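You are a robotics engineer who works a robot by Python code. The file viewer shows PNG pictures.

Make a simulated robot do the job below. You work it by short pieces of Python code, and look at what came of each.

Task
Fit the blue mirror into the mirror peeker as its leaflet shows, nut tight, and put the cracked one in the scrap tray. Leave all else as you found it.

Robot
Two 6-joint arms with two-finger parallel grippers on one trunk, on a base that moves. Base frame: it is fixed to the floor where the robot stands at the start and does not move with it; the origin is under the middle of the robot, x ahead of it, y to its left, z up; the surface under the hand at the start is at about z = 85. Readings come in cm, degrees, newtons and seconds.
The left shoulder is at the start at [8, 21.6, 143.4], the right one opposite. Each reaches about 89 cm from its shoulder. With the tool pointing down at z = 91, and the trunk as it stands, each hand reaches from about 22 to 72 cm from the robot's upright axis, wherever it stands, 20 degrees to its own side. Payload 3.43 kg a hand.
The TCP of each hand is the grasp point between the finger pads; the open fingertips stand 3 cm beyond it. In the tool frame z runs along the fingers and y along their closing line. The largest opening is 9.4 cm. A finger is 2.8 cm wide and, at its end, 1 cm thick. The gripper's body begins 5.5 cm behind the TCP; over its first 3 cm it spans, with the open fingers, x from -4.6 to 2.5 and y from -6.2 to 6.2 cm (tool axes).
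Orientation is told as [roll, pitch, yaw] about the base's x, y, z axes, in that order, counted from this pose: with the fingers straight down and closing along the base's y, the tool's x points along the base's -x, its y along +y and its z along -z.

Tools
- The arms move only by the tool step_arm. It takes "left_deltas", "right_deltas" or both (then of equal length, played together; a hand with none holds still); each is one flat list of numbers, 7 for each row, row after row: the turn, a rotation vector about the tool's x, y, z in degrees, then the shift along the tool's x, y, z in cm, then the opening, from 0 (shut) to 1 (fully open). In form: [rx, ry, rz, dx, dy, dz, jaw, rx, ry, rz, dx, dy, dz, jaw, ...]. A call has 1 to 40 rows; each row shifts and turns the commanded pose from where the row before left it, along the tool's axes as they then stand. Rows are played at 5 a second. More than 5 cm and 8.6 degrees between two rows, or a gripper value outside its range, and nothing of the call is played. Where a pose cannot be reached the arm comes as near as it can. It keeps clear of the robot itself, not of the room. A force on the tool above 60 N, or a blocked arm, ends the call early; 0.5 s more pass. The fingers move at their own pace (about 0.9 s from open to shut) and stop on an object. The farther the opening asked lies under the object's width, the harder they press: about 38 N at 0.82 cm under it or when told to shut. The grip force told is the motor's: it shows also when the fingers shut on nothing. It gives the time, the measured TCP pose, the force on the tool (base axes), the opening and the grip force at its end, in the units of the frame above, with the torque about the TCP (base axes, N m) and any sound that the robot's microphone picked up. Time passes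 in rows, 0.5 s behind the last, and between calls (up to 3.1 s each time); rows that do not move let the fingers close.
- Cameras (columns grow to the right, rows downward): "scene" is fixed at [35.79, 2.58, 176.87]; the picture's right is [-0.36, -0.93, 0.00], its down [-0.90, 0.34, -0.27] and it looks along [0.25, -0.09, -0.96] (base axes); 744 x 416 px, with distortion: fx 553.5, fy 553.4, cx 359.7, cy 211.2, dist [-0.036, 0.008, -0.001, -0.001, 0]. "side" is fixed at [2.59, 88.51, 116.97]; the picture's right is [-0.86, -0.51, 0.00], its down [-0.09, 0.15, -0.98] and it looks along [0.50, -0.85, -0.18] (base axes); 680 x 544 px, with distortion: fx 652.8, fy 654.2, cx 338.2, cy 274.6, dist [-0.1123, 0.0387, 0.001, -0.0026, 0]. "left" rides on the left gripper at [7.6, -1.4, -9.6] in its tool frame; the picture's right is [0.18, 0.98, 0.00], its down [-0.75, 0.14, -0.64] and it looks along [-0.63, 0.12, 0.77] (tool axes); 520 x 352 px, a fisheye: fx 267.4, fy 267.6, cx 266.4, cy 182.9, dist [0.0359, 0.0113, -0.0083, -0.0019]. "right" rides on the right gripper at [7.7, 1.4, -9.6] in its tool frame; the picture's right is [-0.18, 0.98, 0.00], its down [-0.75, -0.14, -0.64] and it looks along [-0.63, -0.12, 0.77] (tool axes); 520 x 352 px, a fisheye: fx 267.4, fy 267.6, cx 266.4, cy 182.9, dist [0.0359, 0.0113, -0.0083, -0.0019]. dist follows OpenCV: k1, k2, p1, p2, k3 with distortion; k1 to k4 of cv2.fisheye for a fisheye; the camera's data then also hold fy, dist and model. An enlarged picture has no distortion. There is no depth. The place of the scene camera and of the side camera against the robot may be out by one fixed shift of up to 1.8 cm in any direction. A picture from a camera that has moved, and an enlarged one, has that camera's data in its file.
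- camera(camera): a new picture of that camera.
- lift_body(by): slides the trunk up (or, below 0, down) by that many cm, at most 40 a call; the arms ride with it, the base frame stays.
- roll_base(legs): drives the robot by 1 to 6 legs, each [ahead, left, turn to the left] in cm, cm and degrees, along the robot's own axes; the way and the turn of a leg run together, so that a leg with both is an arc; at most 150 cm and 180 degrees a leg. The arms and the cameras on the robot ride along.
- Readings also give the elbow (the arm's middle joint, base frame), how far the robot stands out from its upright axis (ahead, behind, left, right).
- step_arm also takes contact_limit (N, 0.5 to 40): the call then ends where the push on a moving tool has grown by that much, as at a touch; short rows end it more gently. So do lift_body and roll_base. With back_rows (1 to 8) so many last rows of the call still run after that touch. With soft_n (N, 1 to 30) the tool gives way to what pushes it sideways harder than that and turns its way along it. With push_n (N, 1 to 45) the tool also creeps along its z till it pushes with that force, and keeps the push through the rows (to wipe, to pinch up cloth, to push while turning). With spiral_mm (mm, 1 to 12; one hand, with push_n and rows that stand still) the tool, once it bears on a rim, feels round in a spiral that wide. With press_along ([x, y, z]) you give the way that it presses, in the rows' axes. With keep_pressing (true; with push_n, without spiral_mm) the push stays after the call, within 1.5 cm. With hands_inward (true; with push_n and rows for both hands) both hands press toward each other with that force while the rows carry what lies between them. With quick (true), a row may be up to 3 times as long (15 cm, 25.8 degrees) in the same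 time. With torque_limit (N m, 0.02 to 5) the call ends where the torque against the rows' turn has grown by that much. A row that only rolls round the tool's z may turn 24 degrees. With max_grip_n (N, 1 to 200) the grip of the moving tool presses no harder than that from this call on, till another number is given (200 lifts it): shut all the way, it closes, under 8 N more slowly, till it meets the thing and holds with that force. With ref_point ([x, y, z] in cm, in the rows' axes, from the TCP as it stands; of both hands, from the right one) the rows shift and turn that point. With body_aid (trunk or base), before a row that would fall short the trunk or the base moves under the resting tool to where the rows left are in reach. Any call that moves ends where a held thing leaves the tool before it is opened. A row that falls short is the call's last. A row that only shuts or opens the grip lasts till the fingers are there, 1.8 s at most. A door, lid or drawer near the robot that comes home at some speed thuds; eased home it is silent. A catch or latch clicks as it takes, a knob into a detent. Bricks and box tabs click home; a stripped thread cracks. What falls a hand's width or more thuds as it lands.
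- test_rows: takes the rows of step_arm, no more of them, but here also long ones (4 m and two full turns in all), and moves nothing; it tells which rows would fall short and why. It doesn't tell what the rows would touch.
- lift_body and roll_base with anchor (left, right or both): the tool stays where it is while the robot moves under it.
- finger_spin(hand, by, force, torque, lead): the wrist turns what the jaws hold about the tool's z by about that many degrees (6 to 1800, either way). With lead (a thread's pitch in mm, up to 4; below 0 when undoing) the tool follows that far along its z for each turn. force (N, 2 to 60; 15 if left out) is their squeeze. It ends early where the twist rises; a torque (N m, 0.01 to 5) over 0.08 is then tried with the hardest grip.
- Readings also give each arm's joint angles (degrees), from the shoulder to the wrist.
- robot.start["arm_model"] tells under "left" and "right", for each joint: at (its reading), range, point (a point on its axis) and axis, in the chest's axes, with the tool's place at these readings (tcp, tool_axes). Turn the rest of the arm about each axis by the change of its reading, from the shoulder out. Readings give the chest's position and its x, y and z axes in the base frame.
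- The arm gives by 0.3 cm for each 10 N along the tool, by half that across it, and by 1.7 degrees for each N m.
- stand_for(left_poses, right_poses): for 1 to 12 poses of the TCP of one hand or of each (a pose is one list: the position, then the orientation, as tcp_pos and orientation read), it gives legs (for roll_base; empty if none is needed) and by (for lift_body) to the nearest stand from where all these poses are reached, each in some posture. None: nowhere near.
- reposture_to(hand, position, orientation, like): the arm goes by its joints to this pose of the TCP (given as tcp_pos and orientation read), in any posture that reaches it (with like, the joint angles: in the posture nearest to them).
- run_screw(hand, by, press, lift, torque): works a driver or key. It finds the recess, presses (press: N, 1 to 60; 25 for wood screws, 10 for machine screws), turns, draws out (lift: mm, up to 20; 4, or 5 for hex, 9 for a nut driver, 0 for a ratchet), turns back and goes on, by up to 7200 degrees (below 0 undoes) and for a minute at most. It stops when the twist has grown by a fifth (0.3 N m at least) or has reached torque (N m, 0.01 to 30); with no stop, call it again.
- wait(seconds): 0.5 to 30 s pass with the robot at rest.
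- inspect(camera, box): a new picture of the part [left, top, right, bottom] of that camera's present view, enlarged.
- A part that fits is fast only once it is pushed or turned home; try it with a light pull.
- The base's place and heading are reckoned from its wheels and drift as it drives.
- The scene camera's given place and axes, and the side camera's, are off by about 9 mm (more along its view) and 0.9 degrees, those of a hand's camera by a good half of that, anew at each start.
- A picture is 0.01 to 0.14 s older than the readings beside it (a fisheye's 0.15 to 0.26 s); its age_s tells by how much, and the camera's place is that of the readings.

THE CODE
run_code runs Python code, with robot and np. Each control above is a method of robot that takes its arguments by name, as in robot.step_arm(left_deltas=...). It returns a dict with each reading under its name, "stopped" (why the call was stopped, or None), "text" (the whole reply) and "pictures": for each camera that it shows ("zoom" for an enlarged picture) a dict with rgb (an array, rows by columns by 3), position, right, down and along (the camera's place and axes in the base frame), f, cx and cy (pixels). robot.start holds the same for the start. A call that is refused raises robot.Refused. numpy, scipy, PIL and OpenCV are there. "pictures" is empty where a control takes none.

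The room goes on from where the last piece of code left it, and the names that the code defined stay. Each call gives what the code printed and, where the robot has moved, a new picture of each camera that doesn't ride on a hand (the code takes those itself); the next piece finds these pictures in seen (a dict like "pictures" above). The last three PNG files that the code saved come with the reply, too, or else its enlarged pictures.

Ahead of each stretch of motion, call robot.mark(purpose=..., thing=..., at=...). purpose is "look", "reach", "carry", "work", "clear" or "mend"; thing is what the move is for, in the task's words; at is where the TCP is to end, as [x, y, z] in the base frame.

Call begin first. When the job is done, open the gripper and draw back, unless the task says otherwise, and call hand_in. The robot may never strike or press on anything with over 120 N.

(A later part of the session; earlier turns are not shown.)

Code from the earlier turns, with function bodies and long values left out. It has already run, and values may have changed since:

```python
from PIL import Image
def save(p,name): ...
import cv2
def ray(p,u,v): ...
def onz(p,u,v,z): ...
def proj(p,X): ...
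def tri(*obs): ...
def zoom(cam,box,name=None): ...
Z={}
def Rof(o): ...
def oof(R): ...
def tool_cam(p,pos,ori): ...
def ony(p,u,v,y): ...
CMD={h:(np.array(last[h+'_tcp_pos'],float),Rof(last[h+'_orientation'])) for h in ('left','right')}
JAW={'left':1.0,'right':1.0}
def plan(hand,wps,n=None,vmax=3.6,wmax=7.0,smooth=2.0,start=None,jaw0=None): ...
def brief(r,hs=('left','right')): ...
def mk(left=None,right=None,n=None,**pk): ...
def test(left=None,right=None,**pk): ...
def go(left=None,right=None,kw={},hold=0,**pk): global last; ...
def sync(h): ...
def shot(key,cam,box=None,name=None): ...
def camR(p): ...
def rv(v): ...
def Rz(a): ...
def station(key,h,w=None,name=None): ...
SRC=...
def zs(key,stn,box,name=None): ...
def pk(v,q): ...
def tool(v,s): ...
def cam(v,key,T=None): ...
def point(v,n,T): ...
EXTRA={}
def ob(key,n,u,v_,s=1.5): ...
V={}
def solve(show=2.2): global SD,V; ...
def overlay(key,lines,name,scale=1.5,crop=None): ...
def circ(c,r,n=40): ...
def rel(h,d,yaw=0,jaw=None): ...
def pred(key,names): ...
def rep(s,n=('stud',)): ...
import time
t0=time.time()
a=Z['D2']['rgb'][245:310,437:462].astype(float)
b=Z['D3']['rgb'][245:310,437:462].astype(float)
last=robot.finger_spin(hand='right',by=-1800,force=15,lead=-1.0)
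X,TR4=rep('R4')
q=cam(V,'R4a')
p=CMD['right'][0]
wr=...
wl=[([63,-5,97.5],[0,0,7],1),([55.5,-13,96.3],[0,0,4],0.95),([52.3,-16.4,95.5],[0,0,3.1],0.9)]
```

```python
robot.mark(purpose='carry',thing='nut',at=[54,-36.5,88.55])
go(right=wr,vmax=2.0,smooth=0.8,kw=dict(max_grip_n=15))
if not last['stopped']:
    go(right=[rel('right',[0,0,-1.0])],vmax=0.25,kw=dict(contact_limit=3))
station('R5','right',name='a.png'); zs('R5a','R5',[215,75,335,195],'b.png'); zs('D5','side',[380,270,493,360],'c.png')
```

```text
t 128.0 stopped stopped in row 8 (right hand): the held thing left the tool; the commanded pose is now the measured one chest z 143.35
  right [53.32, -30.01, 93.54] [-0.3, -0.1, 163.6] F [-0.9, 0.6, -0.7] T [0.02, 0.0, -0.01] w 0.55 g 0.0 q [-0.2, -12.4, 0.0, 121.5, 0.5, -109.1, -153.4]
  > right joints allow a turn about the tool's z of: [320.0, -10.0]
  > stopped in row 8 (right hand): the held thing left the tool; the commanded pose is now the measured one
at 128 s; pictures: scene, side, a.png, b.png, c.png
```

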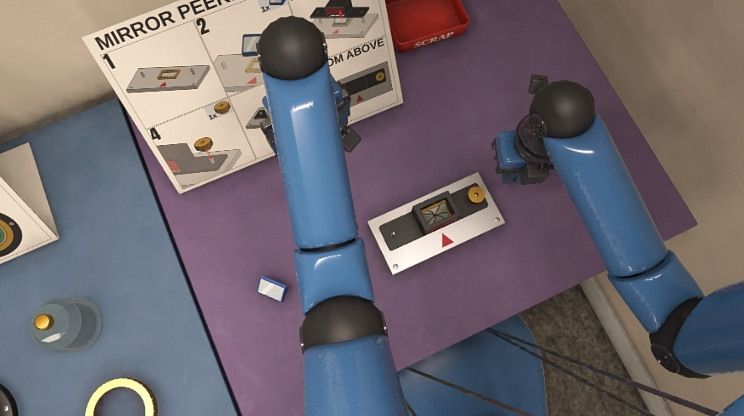

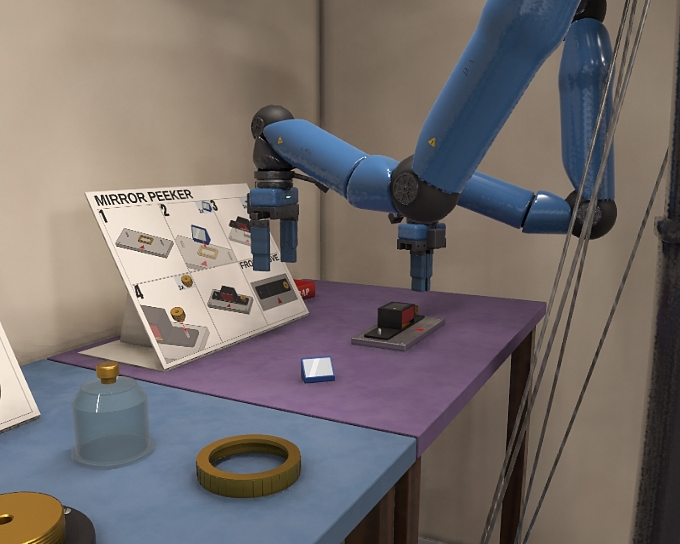

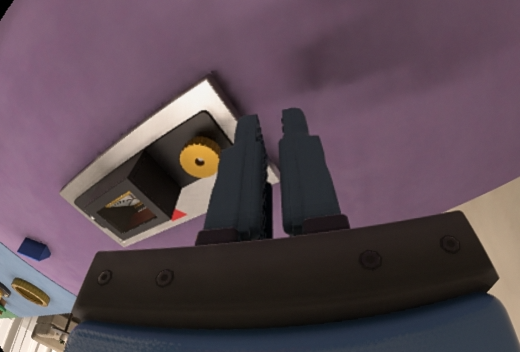

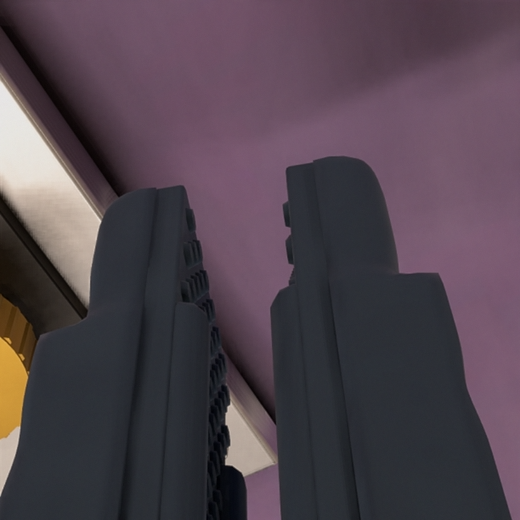

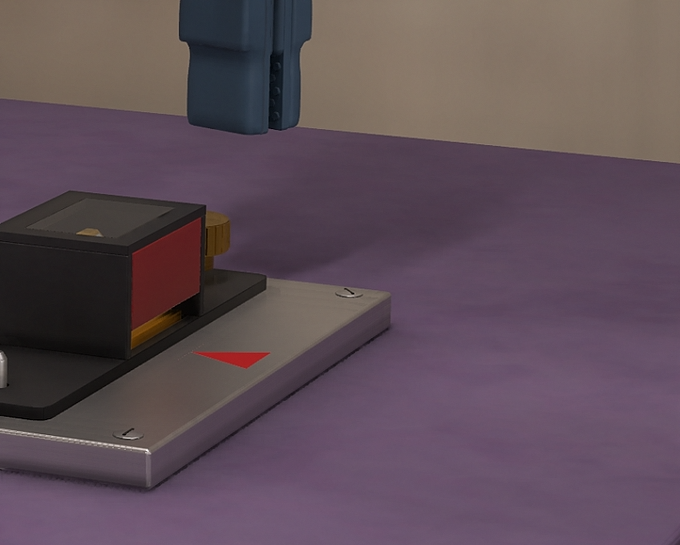

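```python
zs('D5b','side',[340,260,453,360]); zs('R5b','R5',[155,110,243,198],'b.png'); zs('S5','scene',[420,160,520,230],'c.png')
im=np.hstack([cv2.resize(Z[k]['rgb'][215:325,420:500],None,fx=3,fy=3,interpolation=cv2.INTER_CUBIC) for k in ('D1','D3','D4','D5b')]); Image.fromarray(im).save('a.png')
for k in ('D1','D3','D4','D5b'):
    im=Z[k]['rgb'][225:310,437:462].astype(float)
    m=((im[...,0]-im[...,2])>25)&(im[...,1]>im[...,2]+10); print(k,np.where(m[:,15:19].sum(1)>=3)[0][[0,-1]],np.where(m[:,2:5].sum(1)>=2)[0][[0,-1]])
```

```text
D1 [34 67] [30 82]
D3 [35 61] [38 78]
D4 [16 42] [19 58]
D5b [23 56] [19 72]
at 128 s; pictures: b.png, c.png, a.png
```

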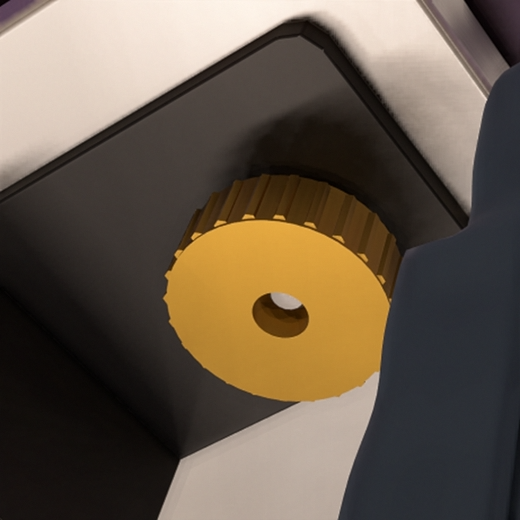

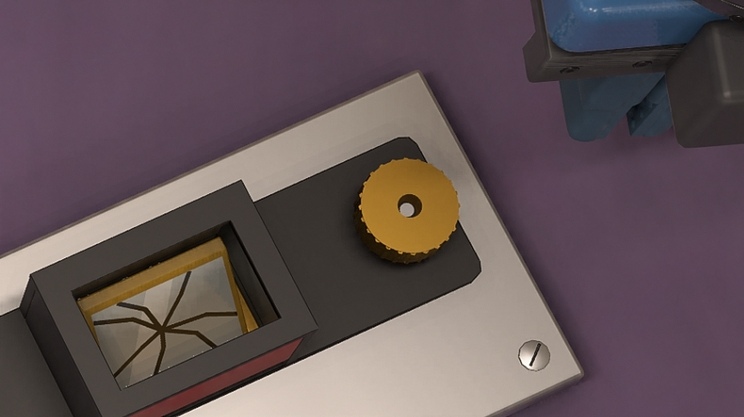

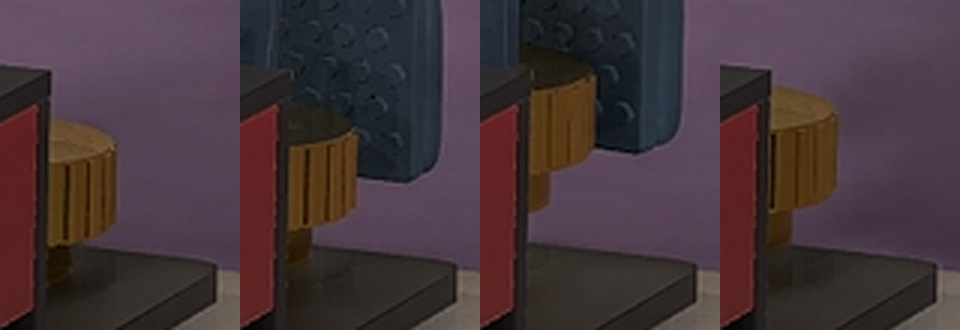

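```python
ob('R5b',('hood',-1,-1),0,0,1e4) if False else None
T5=tool(dict(V,t_R5=np.zeros(6)),'R5'); print(T5[0],oof(T5[1]))
CMD['right']=(T5[0].copy(),T5[1].copy()); JAW['right']=0.42
robot.mark(purpose='mend',thing='nut',at=[52.7,-24.15,90.45])
go(right=[([52.7,-24.15,93.3],[0,0,155],0.42),([52.7,-24.15,90.45],[0,0,155],0.42)],vmax=1.3,smooth=0.8)
station('R6','right',name='a.png'); zs('R6a','R6',[215,75,335,195],'b.png'); zs('D6','side',[340,260,453,360],'c.png')
pred('R6a',[('stud',)])
print(proj(cam(V,'R6a'),[[X[0],X[1],88.6]]))
```

```text
[ 53.34844441 -29.96022332  93.56171223] [ -0.33692952  -0.17616553 163.66810493]
t 130.4 stopped None chest z 143.35
  right [52.72, -24.12, 90.42] [0.2, 0.0, 155.0] F [1.5, -0.6, 0.1] T [0.02, 0.01, -0.01] w 3.96 g 0.1 q [-12.6, -11.6, 0.0, 115.1, -0.1, -103.6, -132.6]
  > right joints allow a turn about the tool's z of: [300.0, -40.0]
R6a ('stud',) [253.3 309. ]
[[253.91349979 326.22478866]]
at 130 s; pictures: scene, side, a.png, b.png, c.png
```

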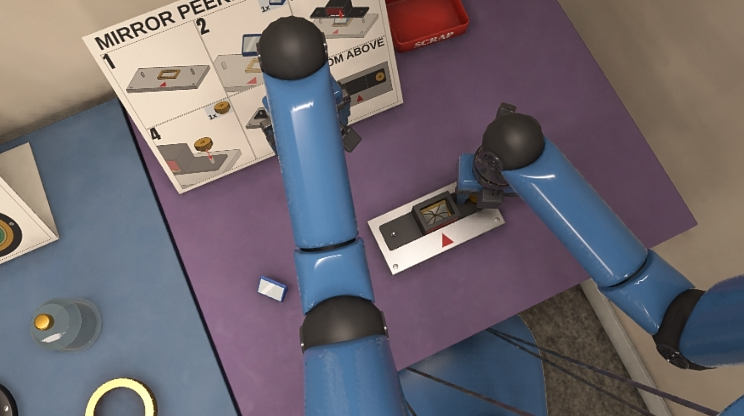

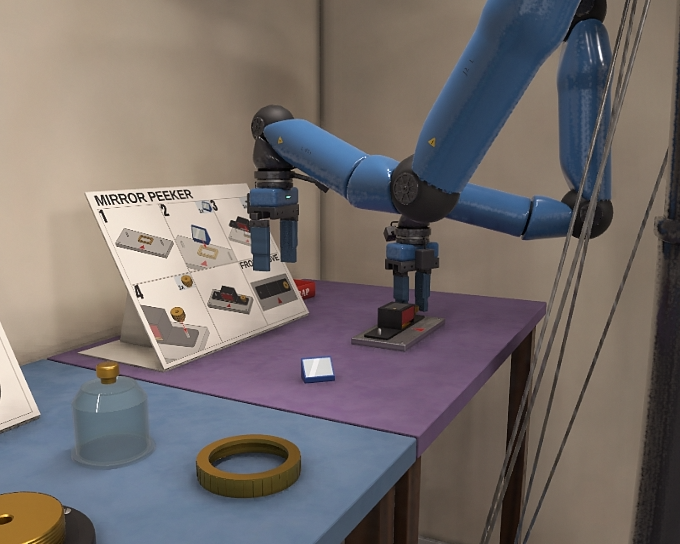

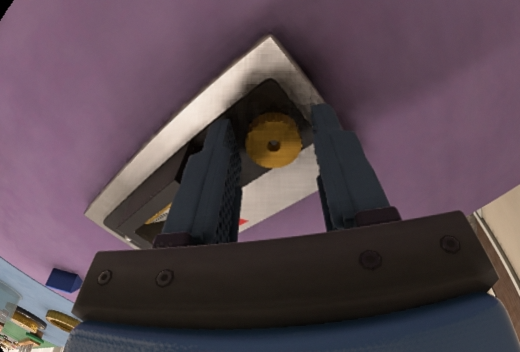

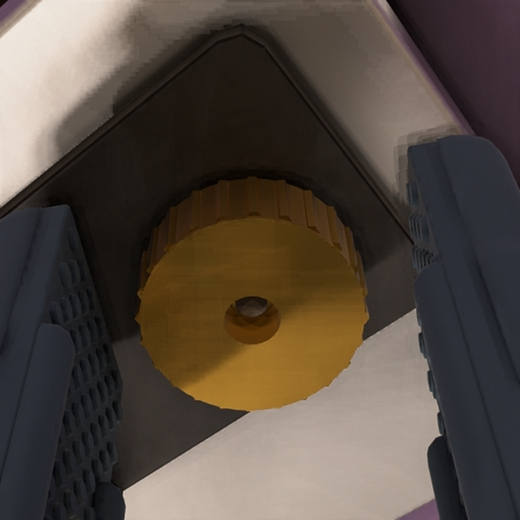

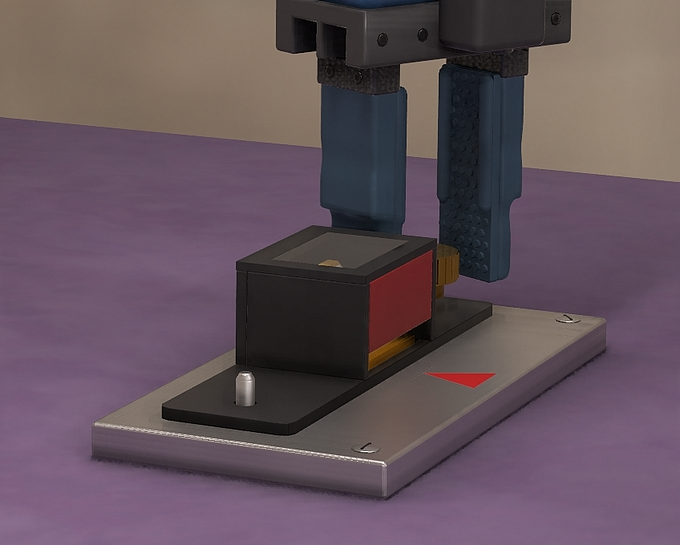

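```python
def grip(h,jaw,n=6,**kw):
    global last
    last=robot.step_arm(**{h+'_deltas':[0,0,0,0,0,0,jaw]*n},**kw); JAW[h]=jaw; brief(last,[h]); return last
robot.mark(purpose='mend',thing='nut',at=[52.7,-24.15,92.5])
grip('right',0.0,n=5,max_grip_n=25)
go(right=[rel('right',[0,0,0.15],yaw=12),rel('right',[0,0,2.1],yaw=15)],vmax=0.5,wmax=5,smooth=0.05,kw=dict(contact_limit=6))
station('R7','right'); zs('R7a','R7',[215,75,335,195],'b.png'); zs('D7','side',[340,260,453,360],'c.png')
```

```text
t 132.1 stopped None chest z 143.35
  right [52.77, -24.09, 90.46] [0.2, 0.0, 155.0] F [0.5, -0.8, 1.3] T [0.02, 0.01, 0.02] w 2.55 g 22.1 q [-12.6, -11.5, 0.0, 115.0, -0.1, -103.7, -132.7]
  > right joints allow a turn about the tool's z of: [300.0, -40.0]
t 133.7 stopped stopped in row 5 (right hand): the force on the tool changed by as much as was asked; the commanded pose now lies on the row's line, as far along as the tool got chest z 143.36
  right [52.81, -24.21, 90.42] [0.1, 0.0, 166.8] F [0.4, 1.2, 1.9] T [0.1, -0.02, 0.01] w 2.55 g 22.7 q [-12.4, -11.5, 0.0, 115.1, -0.1, -103.6, -144.5]
  > right joints allow a turn about the tool's z of: [310.0, -20.0]
  > stopped in row 5 (right hand): the force on the tool changed by as much as was asked; the commanded pose now lies on the row's line, as far along as the tool got
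at 134 s; pictures: scene, side, b.png, c.png
```

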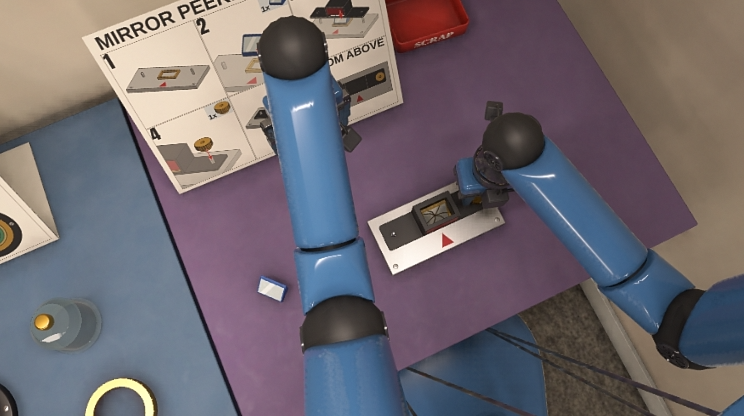

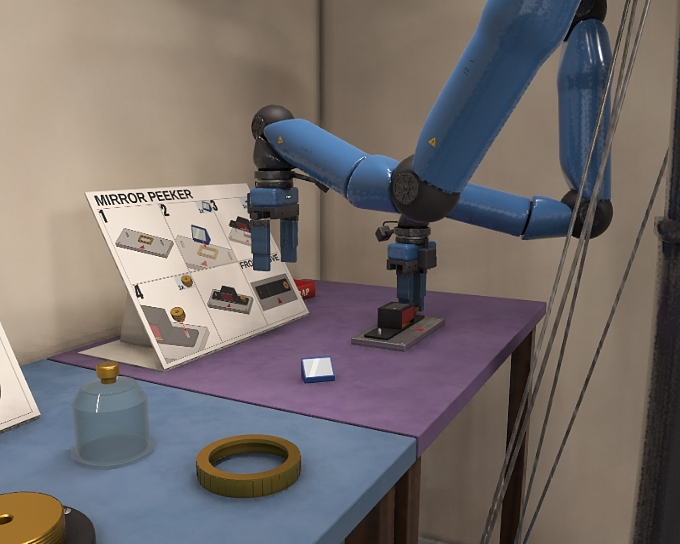

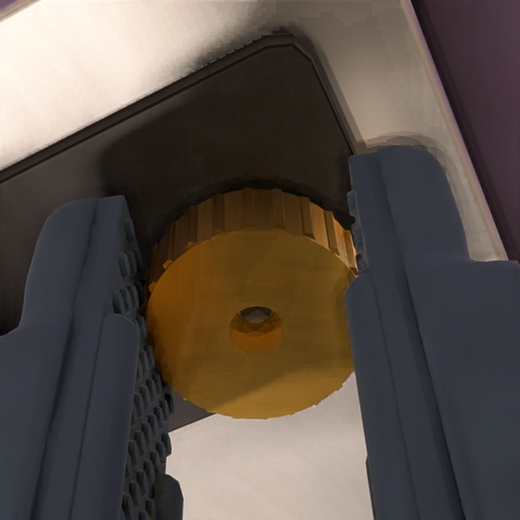

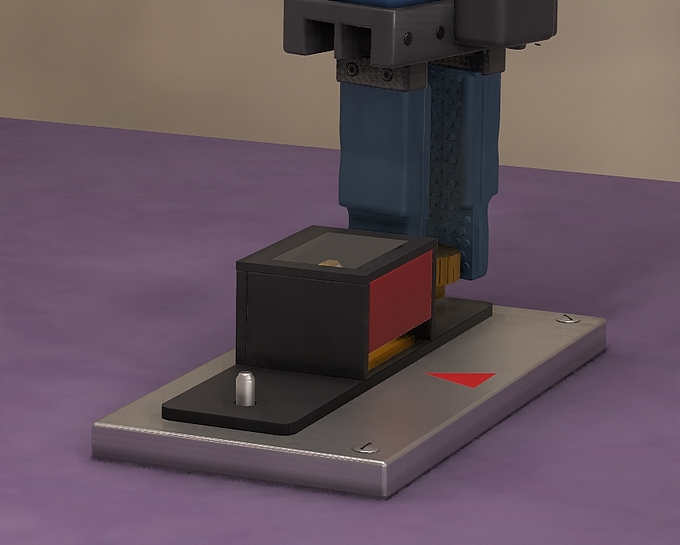

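```python
def intool(key,u,v,zt):
    s=SRC[key]; V.setdefault('t_'+s,np.zeros(6)); tp,tR=tool(V,s); o,d=ray(cam(V,key),u,v); o=tR.T@(o-tp); d=tR.T@d
    return o+d*(zt-o[2])/d[2]
def axis_off(key,u,v,uv_stud=None):
    return [intool(key,u,v,z).round(2) for z in (1.75,1.85,1.95)]
print(axis_off('R7a',257,330),axis_off('R6a',252,320))
V.setdefault('t_R7',np.zeros(6)); V.setdefault('t_R6',np.zeros(6))
for s in ('R6','R7'): print(tool(V,s)[0].round(2),oof(tool(V,s)[1]).round(2))
print(CMD['right'][0],oof(CMD['right'][1]))
```

```text
[array([-0.02,  0.01,  1.75]), array([-0.08,  0.01,  1.85]), array([-0.15, -0.  ,  1.95])] [array([ 0.13, -0.02,  1.75]), array([ 0.07, -0.03,  1.85]), array([ 0.  , -0.04,  1.95])]
[ 52.72 -24.18  90.44] [  0.21  -0.   155.02]
[ 52.77 -24.18  90.45] [ 8.0000e-02 -3.0000e-02  1.6679e+02]
[ 52.81 -24.21  90.42] [1.000e-01 0.000e+00 1.668e+02]
at 134 s; pictures: none, as the robot has not moved
```

```python
def raw(h,rows,**kw):
    global last
    rows=np.array(rows,float); last=robot.step_arm(**{h+'_deltas':rows.ravel().tolist()},**kw)
    p,Rr=CMD[h]
    for r_ in rows: p=p+Rr@r_[3:6]; Rr=Rr@rv(r_[:3])
    CMD[h]=(p,Rr); JAW[h]=rows[-1,6]
    if last['stopped']: sync(h)
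    brief(last,[h]); return last
robot.mark(purpose='mend',thing='nut',at=[52.72,-24.17,90.55])
rows=[[0,0,0,0,0,0,0.4],[0,0,0,-0.08,0,0,0.4]]+[[0,0,a,0,0,0,0.4] for a in [12,22,24,24,24,24,24,22,16,8]]+[[0,0,0,0,0,0,0]]*5
rows+=[[0,0,-a,0,0,-0.01,0] for a in [7,14,20,22,22,22,22,22,22,20,14,8]]
raw('right',rows)
robot.mark(purpose='mend',thing='nut',at=[52.72,-24.17,92.5])
go(right=[rel('right',[0,0,2.0])],vmax=0.5,kw=dict(contact_limit=6))
station('R8','right'); zs('R8a','R8',[215,75,335,195],'b.png'); zs('D8','side',[340,260,453,360],'c.png')
```

```text
t 141.5 stopped None chest z 143.34
  right [52.74, -24.17, 90.79] [-0.2, 0.0, -177.3] F [2.1, 0.0, -0.1] T [0.0, -0.07, 0.01] w 2.61 g 22.3 q [-12.3, -11.6, 0.0, 115.6, 0.2, -103.9, -160.4]
  > right joints allow a turn about the tool's z of: [330.0, -10.0]
t 143.0 stopped None chest z 143.34
  right [52.65, -24.07, 92.57] [0.0, -0.3, -177.4] F [0.4, 0.0, 0.3] T [-0.01, -0.02, -0.02] w 2.61 g 22.0 q [-12.5, -11.1, 0.0, 118.6, 0.2, -107.6, -160.0]
  > right joints allow a turn about the tool's z of: [330.0, -10.0]
at 143 s; pictures: scene, side, b.png, c.png
```

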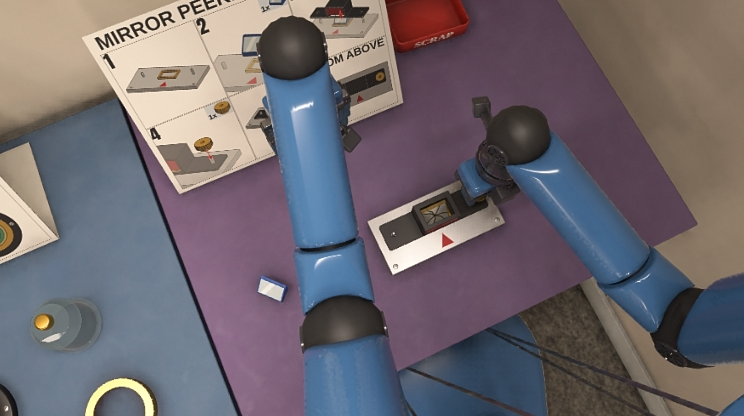

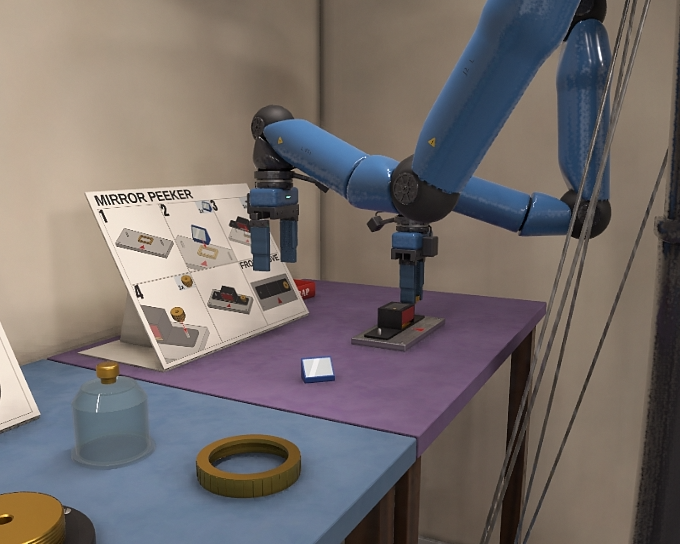

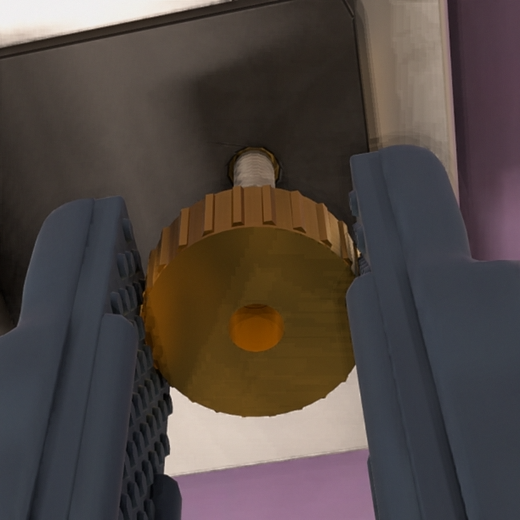

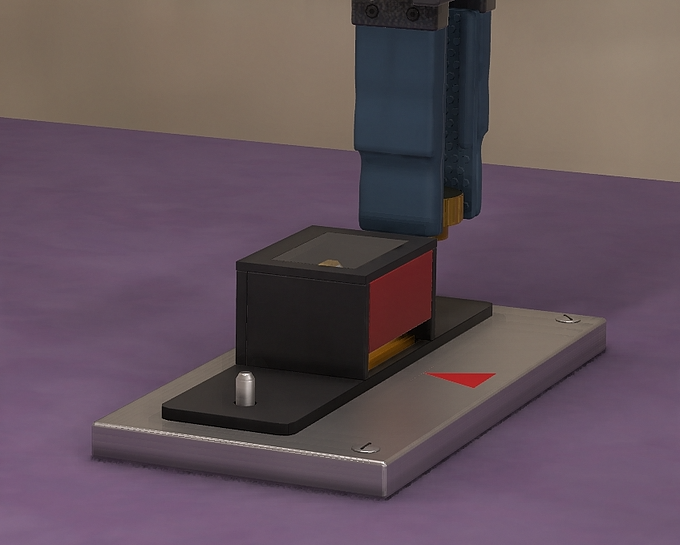

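```python
NUT_FREE_CMD=(CMD['right'][0].copy(),CMD['right'][1].copy())
robot.mark(purpose='carry',thing='nut',at=[54,-36.5,88.45])
go(right=[([53,-27,93.2],[0,0,174],0),([54,-36.5,92],[0,0,155],0),([54,-36.5,89.1],[0,0,155],0)],vmax=2.2,smooth=1.5)
if not last['stopped']:
    go(right=[rel('right',[0,0,-0.95])],vmax=0.2,kw=dict(contact_limit=3))
station('R9','right'); zs('R9a','R9',[215,75,335,195],'b.png'); zs('D9','side',[380,270,493,360],'c.png')
```

```text
t 145.2 stopped None chest z 143.3
  right [53.92, -36.32, 89.25] [0.4, 0.0, 155.7] F [0.1, -0.4, -1.2] T [-0.02, -0.02, 0.01] w 2.61 g 22.8 q [13.0, -13.1, 0.0, 114.2, -0.2, -101.2, -158.8]
  > right joints allow a turn about the tool's z of: [330.0, -10.0]
t 147.2 stopped stopped in row 7 (right hand): the force on the tool changed by as much as was asked; the commanded pose now lies on the row's line, as far along as the tool got chest z 143.3
  right [53.98, -36.35, 88.58] [0.3, 0.0, 155.7] F [-0.4, -0.5, 0.9] T [0.0, 0.0, 0.0] w 2.61 g 22.5 q [13.0, -13.0, 0.0, 112.9, -0.2, -99.9, -158.9]
  > right joints allow a turn about the tool's z of: [330.0, -10.0]
  > stopped in row 7 (right hand): the force on the tool changed by as much as was asked; the commanded pose now lies on the row's line, as far along as the tool got
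at 147 s; pictures: scene, side, b.png, c.png
```

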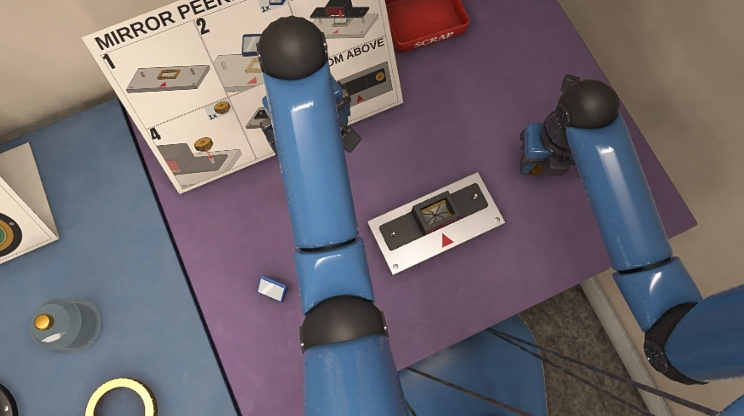

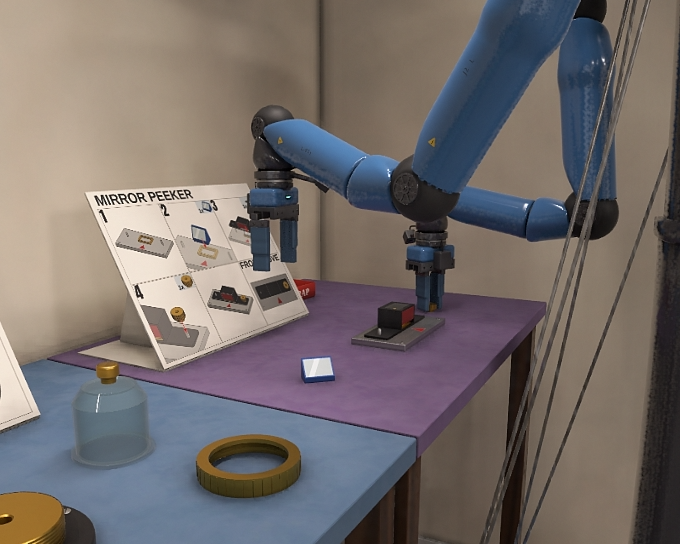

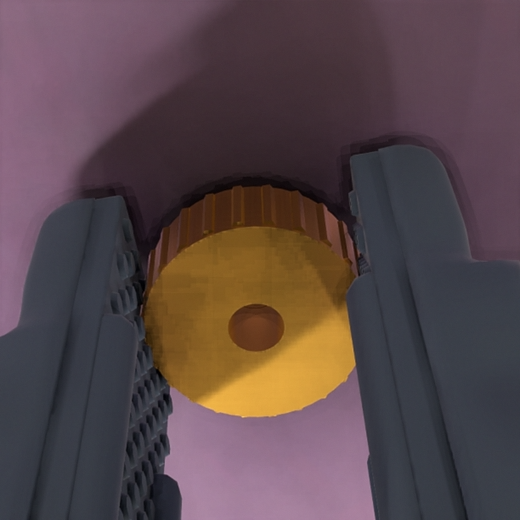

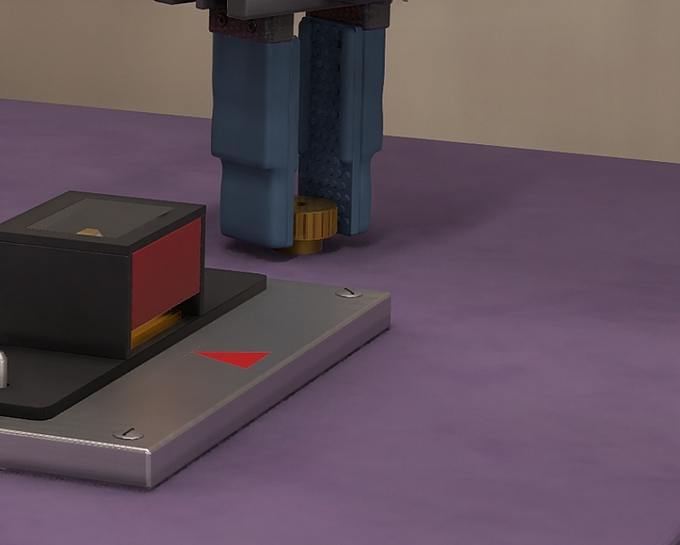

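```python
def best(h,s):
    V.setdefault('t_'+s,np.zeros(6)); return tool(V,s)
tp,tR=best('right','R9'); print(tp,oof(tR)); CMD['right']=(tp.copy(),tR.copy()); NUT_AT=(tp.copy(),tR.copy())
robot.mark(purpose='clear',thing='nut',at=[54,-36.4,95])
grip('right',0.45,n=1)
go(right=[(tp+[0,0,2.5],None,0.5),([53.6,-35.8,95],[0,0,160],0.66)],vmax=2.0)
HC=pk(V,[V['stud'][0],0,V['hood'][2]]); print('hood top centre',HC)
robot.mark(purpose='reach',thing='hood of the mirror peeker',at=[HC[0],HC[1],95.3])
wl=[([62,-6,97.3],[0,0,7],1),([54.5,-14,96],[0,0,3.5],0.9),([HC[0],HC[1],95.3],[0,0,3.1],0.85)]
test(left=wl); go(left=wl)
station('L1','left',name='a.png'); zs('S9','scene',[400,100,600,240],'b.png')
```

```text
[ 54.04270671 -36.39922955  88.52158515] [2.03444684e-01 1.55454575e-02 1.55720657e+02]
t 147.9 stopped None chest z 143.3
  right [54.0, -36.35, 88.55] [0.3, 0.0, 155.7] F [0.0, -0.5, 0.6] T [0.0, 0.0, -0.03] w 4.21 g 0.0 q [13.0, -13.0, 0.0, 112.8, -0.2, -99.8, -158.9]
  > right joints allow a turn about the tool's z of: [330.0, -10.0]
t 149.9 stopped None chest z 143.3
  right [53.54, -35.76, 94.8] [-0.3, -0.2, 159.7] F [-0.1, 0.3, 0.5] T [0.0, 0.01, 0.0] w 6.49 g 0.1 q [12.1, -12.1, 0.0, 123.7, 0.3, -111.8, -161.8]
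  > right joints allow a turn about the tool's z of: [330.0, -10.0]
hood top centre [ 52.30464558 -16.64992326  90.13568411]
10 rows: every row is in reach
t 153.0 stopped None chest z 143.3
  left [52.15, -16.72, 95.46] [0.2, 0.0, 3.2] F [0.7, -0.1, -0.3] T [0.02, -0.03, -0.02] w 8.01 g 0.0 q [-46.6, 9.8, 0.0, 100.6, -0.2, -110.6, 39.7]
  > left joints allow a turn about the tool's z of: [210.0, -130.0]
at 153 s; pictures: scene, side, a.png, b.png
```

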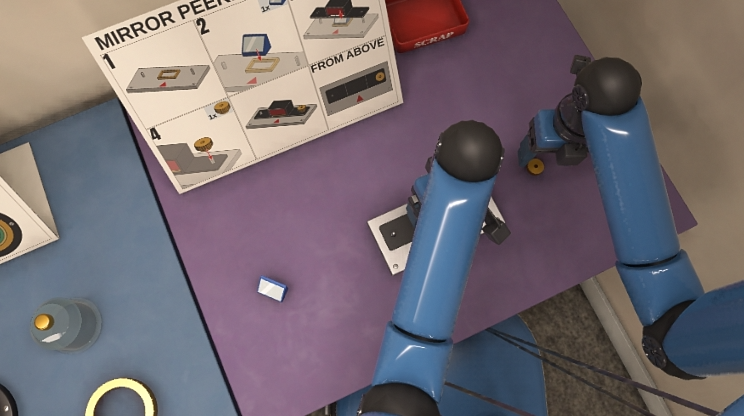

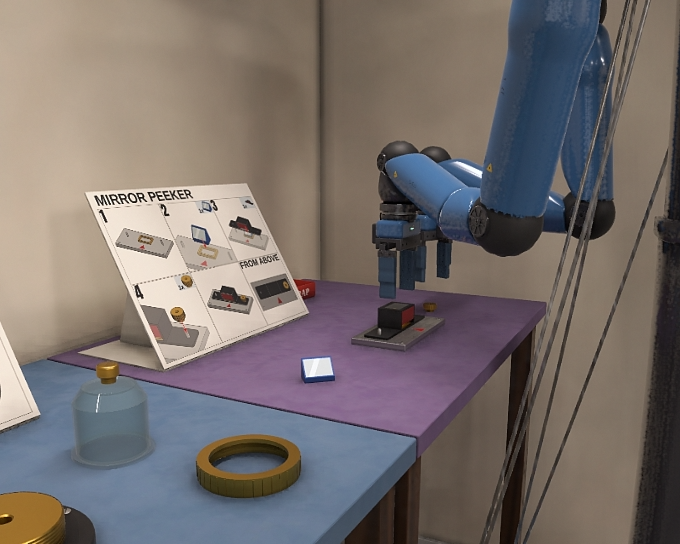

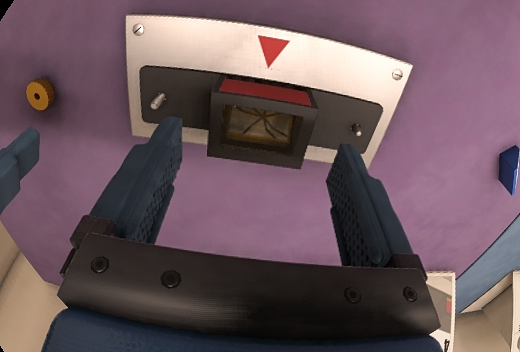

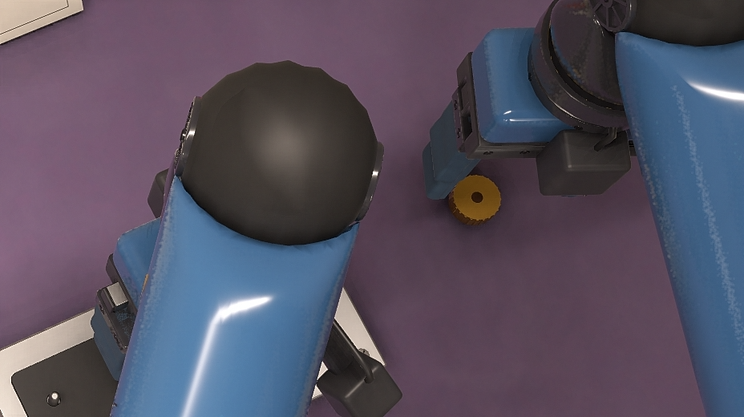

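```python
zs('L1a','L1',[110,5,250,160],'a.png'); zs('L1b','L1',[195,25,335,180],'b.png'); zs('L1c','L1',[290,50,425,190],'c.png')
pred('L1a',[('scr',-1),('stud',),('pl',-1,-1),('pl',1,-1),('fin','L1',1,-1)]); pred('L1b',[('tri',0),('tri',1),('tri',-1),('hood',-1,-1),('hood',-1,1),('hood',1,1),('hood',1,-1)]); pred('L1c',[('scr',1),('pin',),('pl',-1,1),('pl',1,1),('fin','L1',1,1),('fin','L1',-1,1)])
```

```text
L1a ('scr', -1) [155.1 120.6]
L1a ('stud',) [234.  370.2]
L1a ('pl', -1, -1) [100.8  57.1]
L1a ('pl', 1, -1) [174.1 447.7]
L1a ('fin', 'L1', 1, -1) [325.9 410.7]
L1b ('tri', 0) [273.3 173.9]
L1b ('tri', 1) [344.4  75. ]
L1b ('tri', -1) [240.5  53.2]
L1b ('hood', -1, -1) [ 99.3 248. ]
L1b ('hood', -1, 1) [426.2 306.4]
L1b ('hood', 1, 1) [365.1 489.6]
L1b ('hood', 1, -1) [ 89.5 448.5]
L1c ('scr', 1) [386.2 121.9]
L1c ('pin',) [225.8 339.7]
L1c ('pl', -1, 1) [454.6  80.4]
L1c ('pl', 1, 1) [251.7 452.9]
L1c ('fin', 'L1', 1, 1) [152.1 368.7]
L1c ('fin', 'L1', -1, 1) [102.1 490.3]
at 153 s; pictures: a.png, b.png, c.png
```

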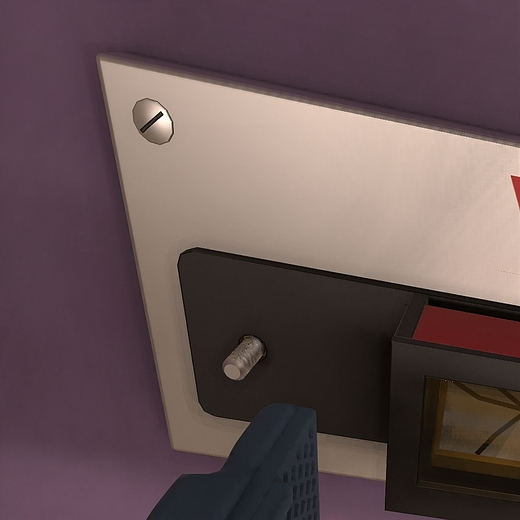

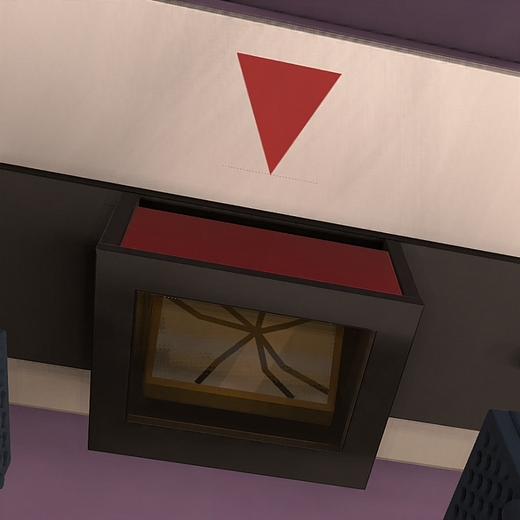

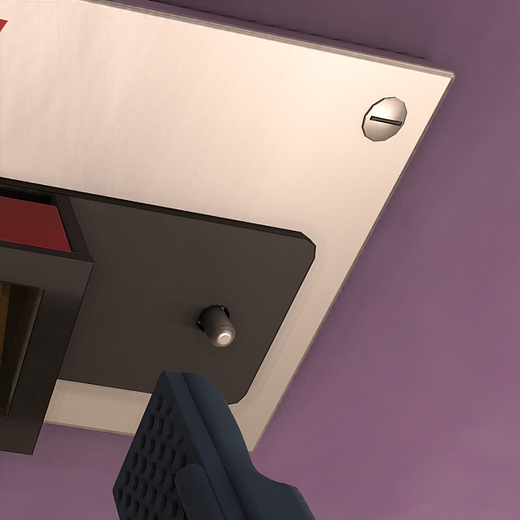

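```python
for key,lst in {'L1a':[(('scr',-1),153,121),(('stud',),232,371),(('pl',-1,-1),98,57,2.5),(('pl',1,-1),171,449,2.5)],
 'L1b':[(('tri',0),271,175),(('tri',1),342,74),(('tri',-1),237,53),(('hood',-1,-1),96,249),(('hood',-1,1),425,306),(('hood',1,1),365,489),(('hood',1,-1),88,449)],
 'L1c':[(('scr',1),385,120),(('pin',),223,339),(('pl',-1,1),455,76,2.5),(('pl',1,1),250,451,2.5)]}.items():
    for e in lst: ob(key,*e)
solve(); EXTRA['hc']=lambda v,n,T: pk(v,[v['stud'][0]+v['hoff'][0],v['hoff'][1],v['hood'][2]])
HC,(tp,tR)=rep('L1',('hc',)); print(V['pk'].round(2),V['hoff'].round(2),V['c_left'].round(2))
CMD['left']=(tp.copy(),tR.copy())
robot.mark(purpose='reach',thing='hood of the mirror peeker',at=[HC[0],HC[1],90.8])
go(left=[([HC[0],HC[1],90.8],[0,0,V['pk'][3]],0.8)],vmax=1.6,hold=1)
station('L2','left',name='a.png'); zs('L2a','L2',[180,50,350,220],'b.png')
pred('L2a',[('hood',-1,-1),('hood',-1,1),('hood',1,1),('hood',1,-1)]); rep('L2',('hc',));
```

```text
rms 0.46
('hc',) [ 52.31 -16.67  90.14] in tool [-0.15  0.    5.28] tool [ 52.15 -16.7   95.42] [ 0.24 -0.01  3.14]
[ 51.31 -16.72  86.24   3.15] [ 0.   -0.01 -0.11] [ 0.35  0.43  0.26  0.15 -0.    0.45]
t 154.4 stopped None chest z 143.3
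  left [52.27, -16.6, 90.75] [-0.3, 0.0, 3.1] F [0.0, 0.0, -0.2] T [0.0, -0.02, 0.02] w 7.62 g 0.0 q [-46.0, 8.6, 0.0, 93.8, 0.2, -102.1, 39.3]
  > left joints allow a turn about the tool's z of: [210.0, -130.0]
L2a ('hood', -1, -1) [ 51.5 248.3]
L2a ('hood', -1, 1) [458.  314.7]
L2a ('hood', 1, 1) [378.4 507.4]
L2a ('hood', 1, -1) [ 52.7 464.4]
('hc',) [ 52.31 -16.67  90.14] in tool [ 0.03 -0.07  0.65] tool [ 52.33 -16.6   90.79] [-0.29 -0.03  3.16]
at 154 s; pictures: scene, side, a.png, b.png
```

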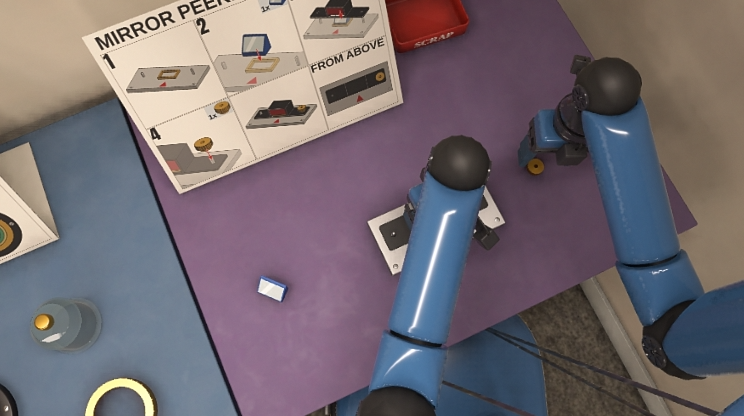

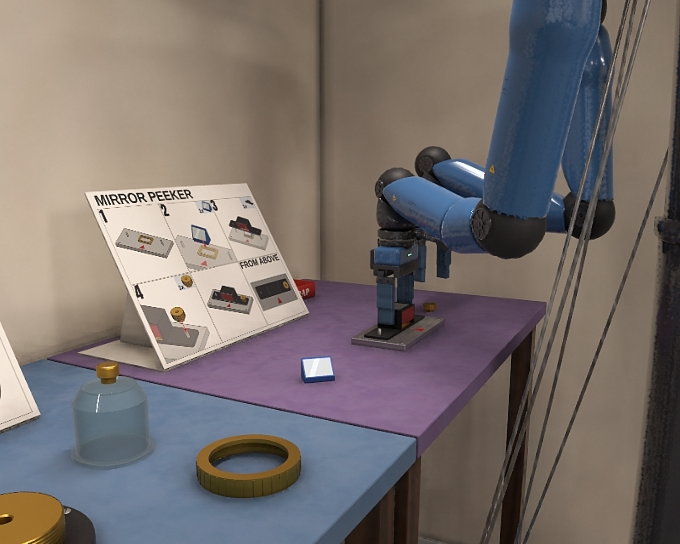

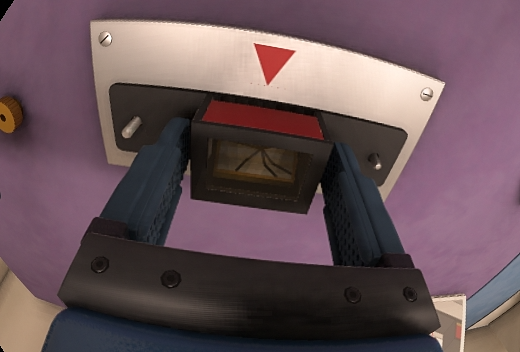

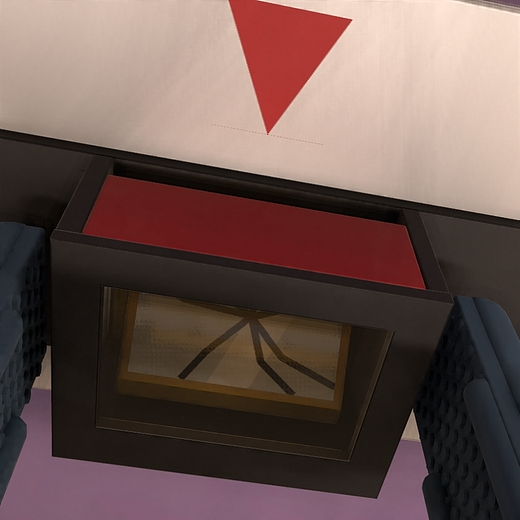

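```python
for e in [(('hood',-1,-1),51,238,2),(('hood',-1,1),454,303,2),(('hood',1,1),377,498),(('hood',1,-1),51,457),(('tri',0),268,135),(('tri',1),353,19)]: ob('L2a',*e)
solve(); rep('L2',('hc',))
robot.mark(purpose='work',thing='hood of the mirror peeker',at=[HC[0],HC[1],90.8])
grip('left',0.0,n=6,max_grip_n=20)
HOOD_CMD=(CMD['left'][0].copy(),CMD['left'][1].copy())
station('L3','left'); zs('L3a','L3',[180,50,350,220],'b.png'); zs('L3b','L3',[80,15,220,170],'a.png'); zs('L3c','L3',[320,65,460,205],'c.png')
```

```text
rms 0.47
('hc',) [ 52.29 -16.68  90.11] in tool [ 0.1  -0.13  0.78] tool [ 52.38 -16.55  90.89] [-0.27 -0.01  3.13]
t 157.0 stopped None chest z 143.3
  left [52.28, -16.66, 90.78] [-0.3, 0.0, 3.1] F [0.4, -0.8, 0.6] T [0.1, -0.01, 0.03] w 6.36 g 17.7 q [-46.1, 8.6, 0.0, 93.9, 0.2, -102.2, 39.3]
  > left joints allow a turn about the tool's z of: [210.0, -130.0]
at 157 s; pictures: scene, side, b.png, a.png, c.png
```

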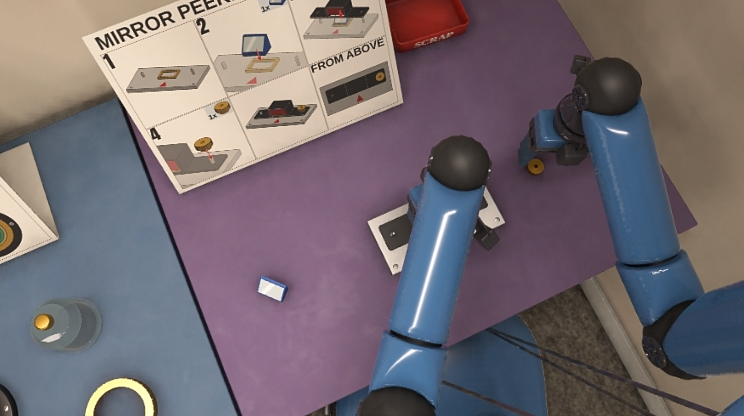

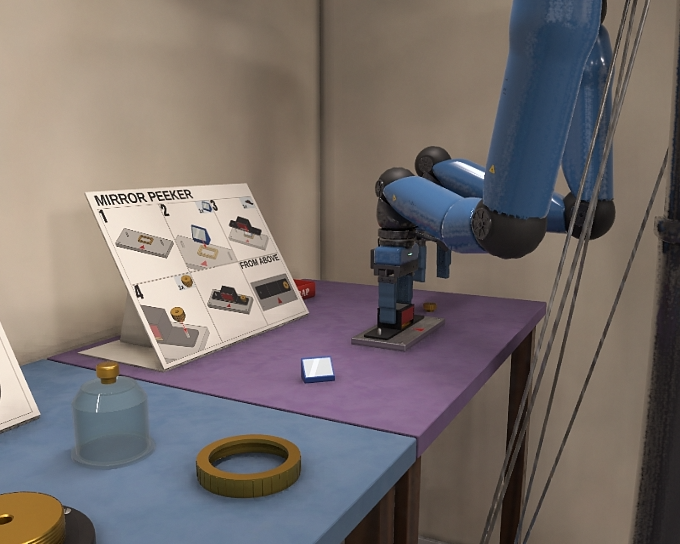

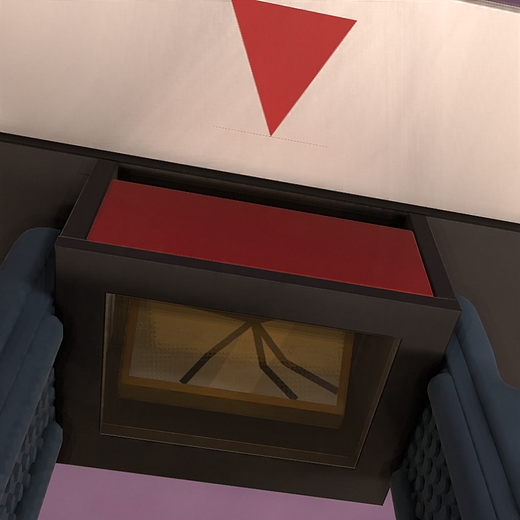

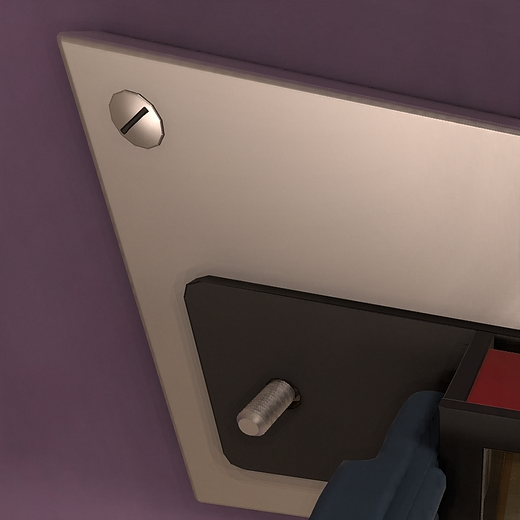

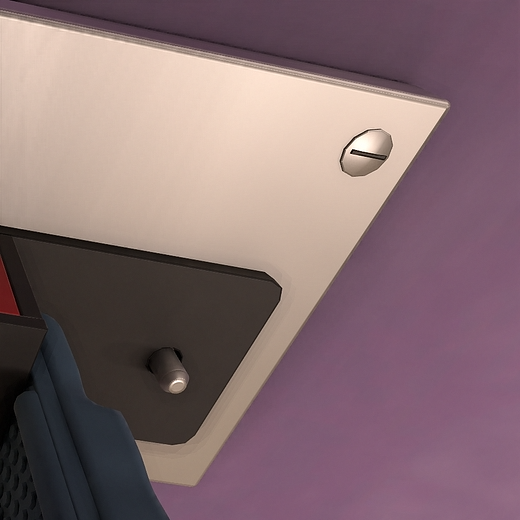

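```python
robot.mark(purpose='carry',thing='hood of the mirror peeker',at=[61,3,89.65])
go(left=[rel('left',[0,-0.04,0.5]),rel('left',[0,-0.05,4.7])],vmax=0.9,kw=dict(contact_limit=10))
station('L4','left',name='a.png'); zs('D10','side',[340,260,453,360],'b.png')
```

```text
t 159.5 stopped None chest z 143.3
  left [52.35, -16.67, 95.43] [-0.3, 0.0, 3.1] F [0.1, -0.7, -1.2] T [0.0, -0.03, -0.01] w 6.36 g 18.2 q [-46.2, 9.8, 0.0, 100.6, 0.2, -110.3, 39.5]
  > left joints allow a turn about the tool's z of: [210.0, -130.0]
at 159 s; pictures: scene, side, a.png, b.png
```

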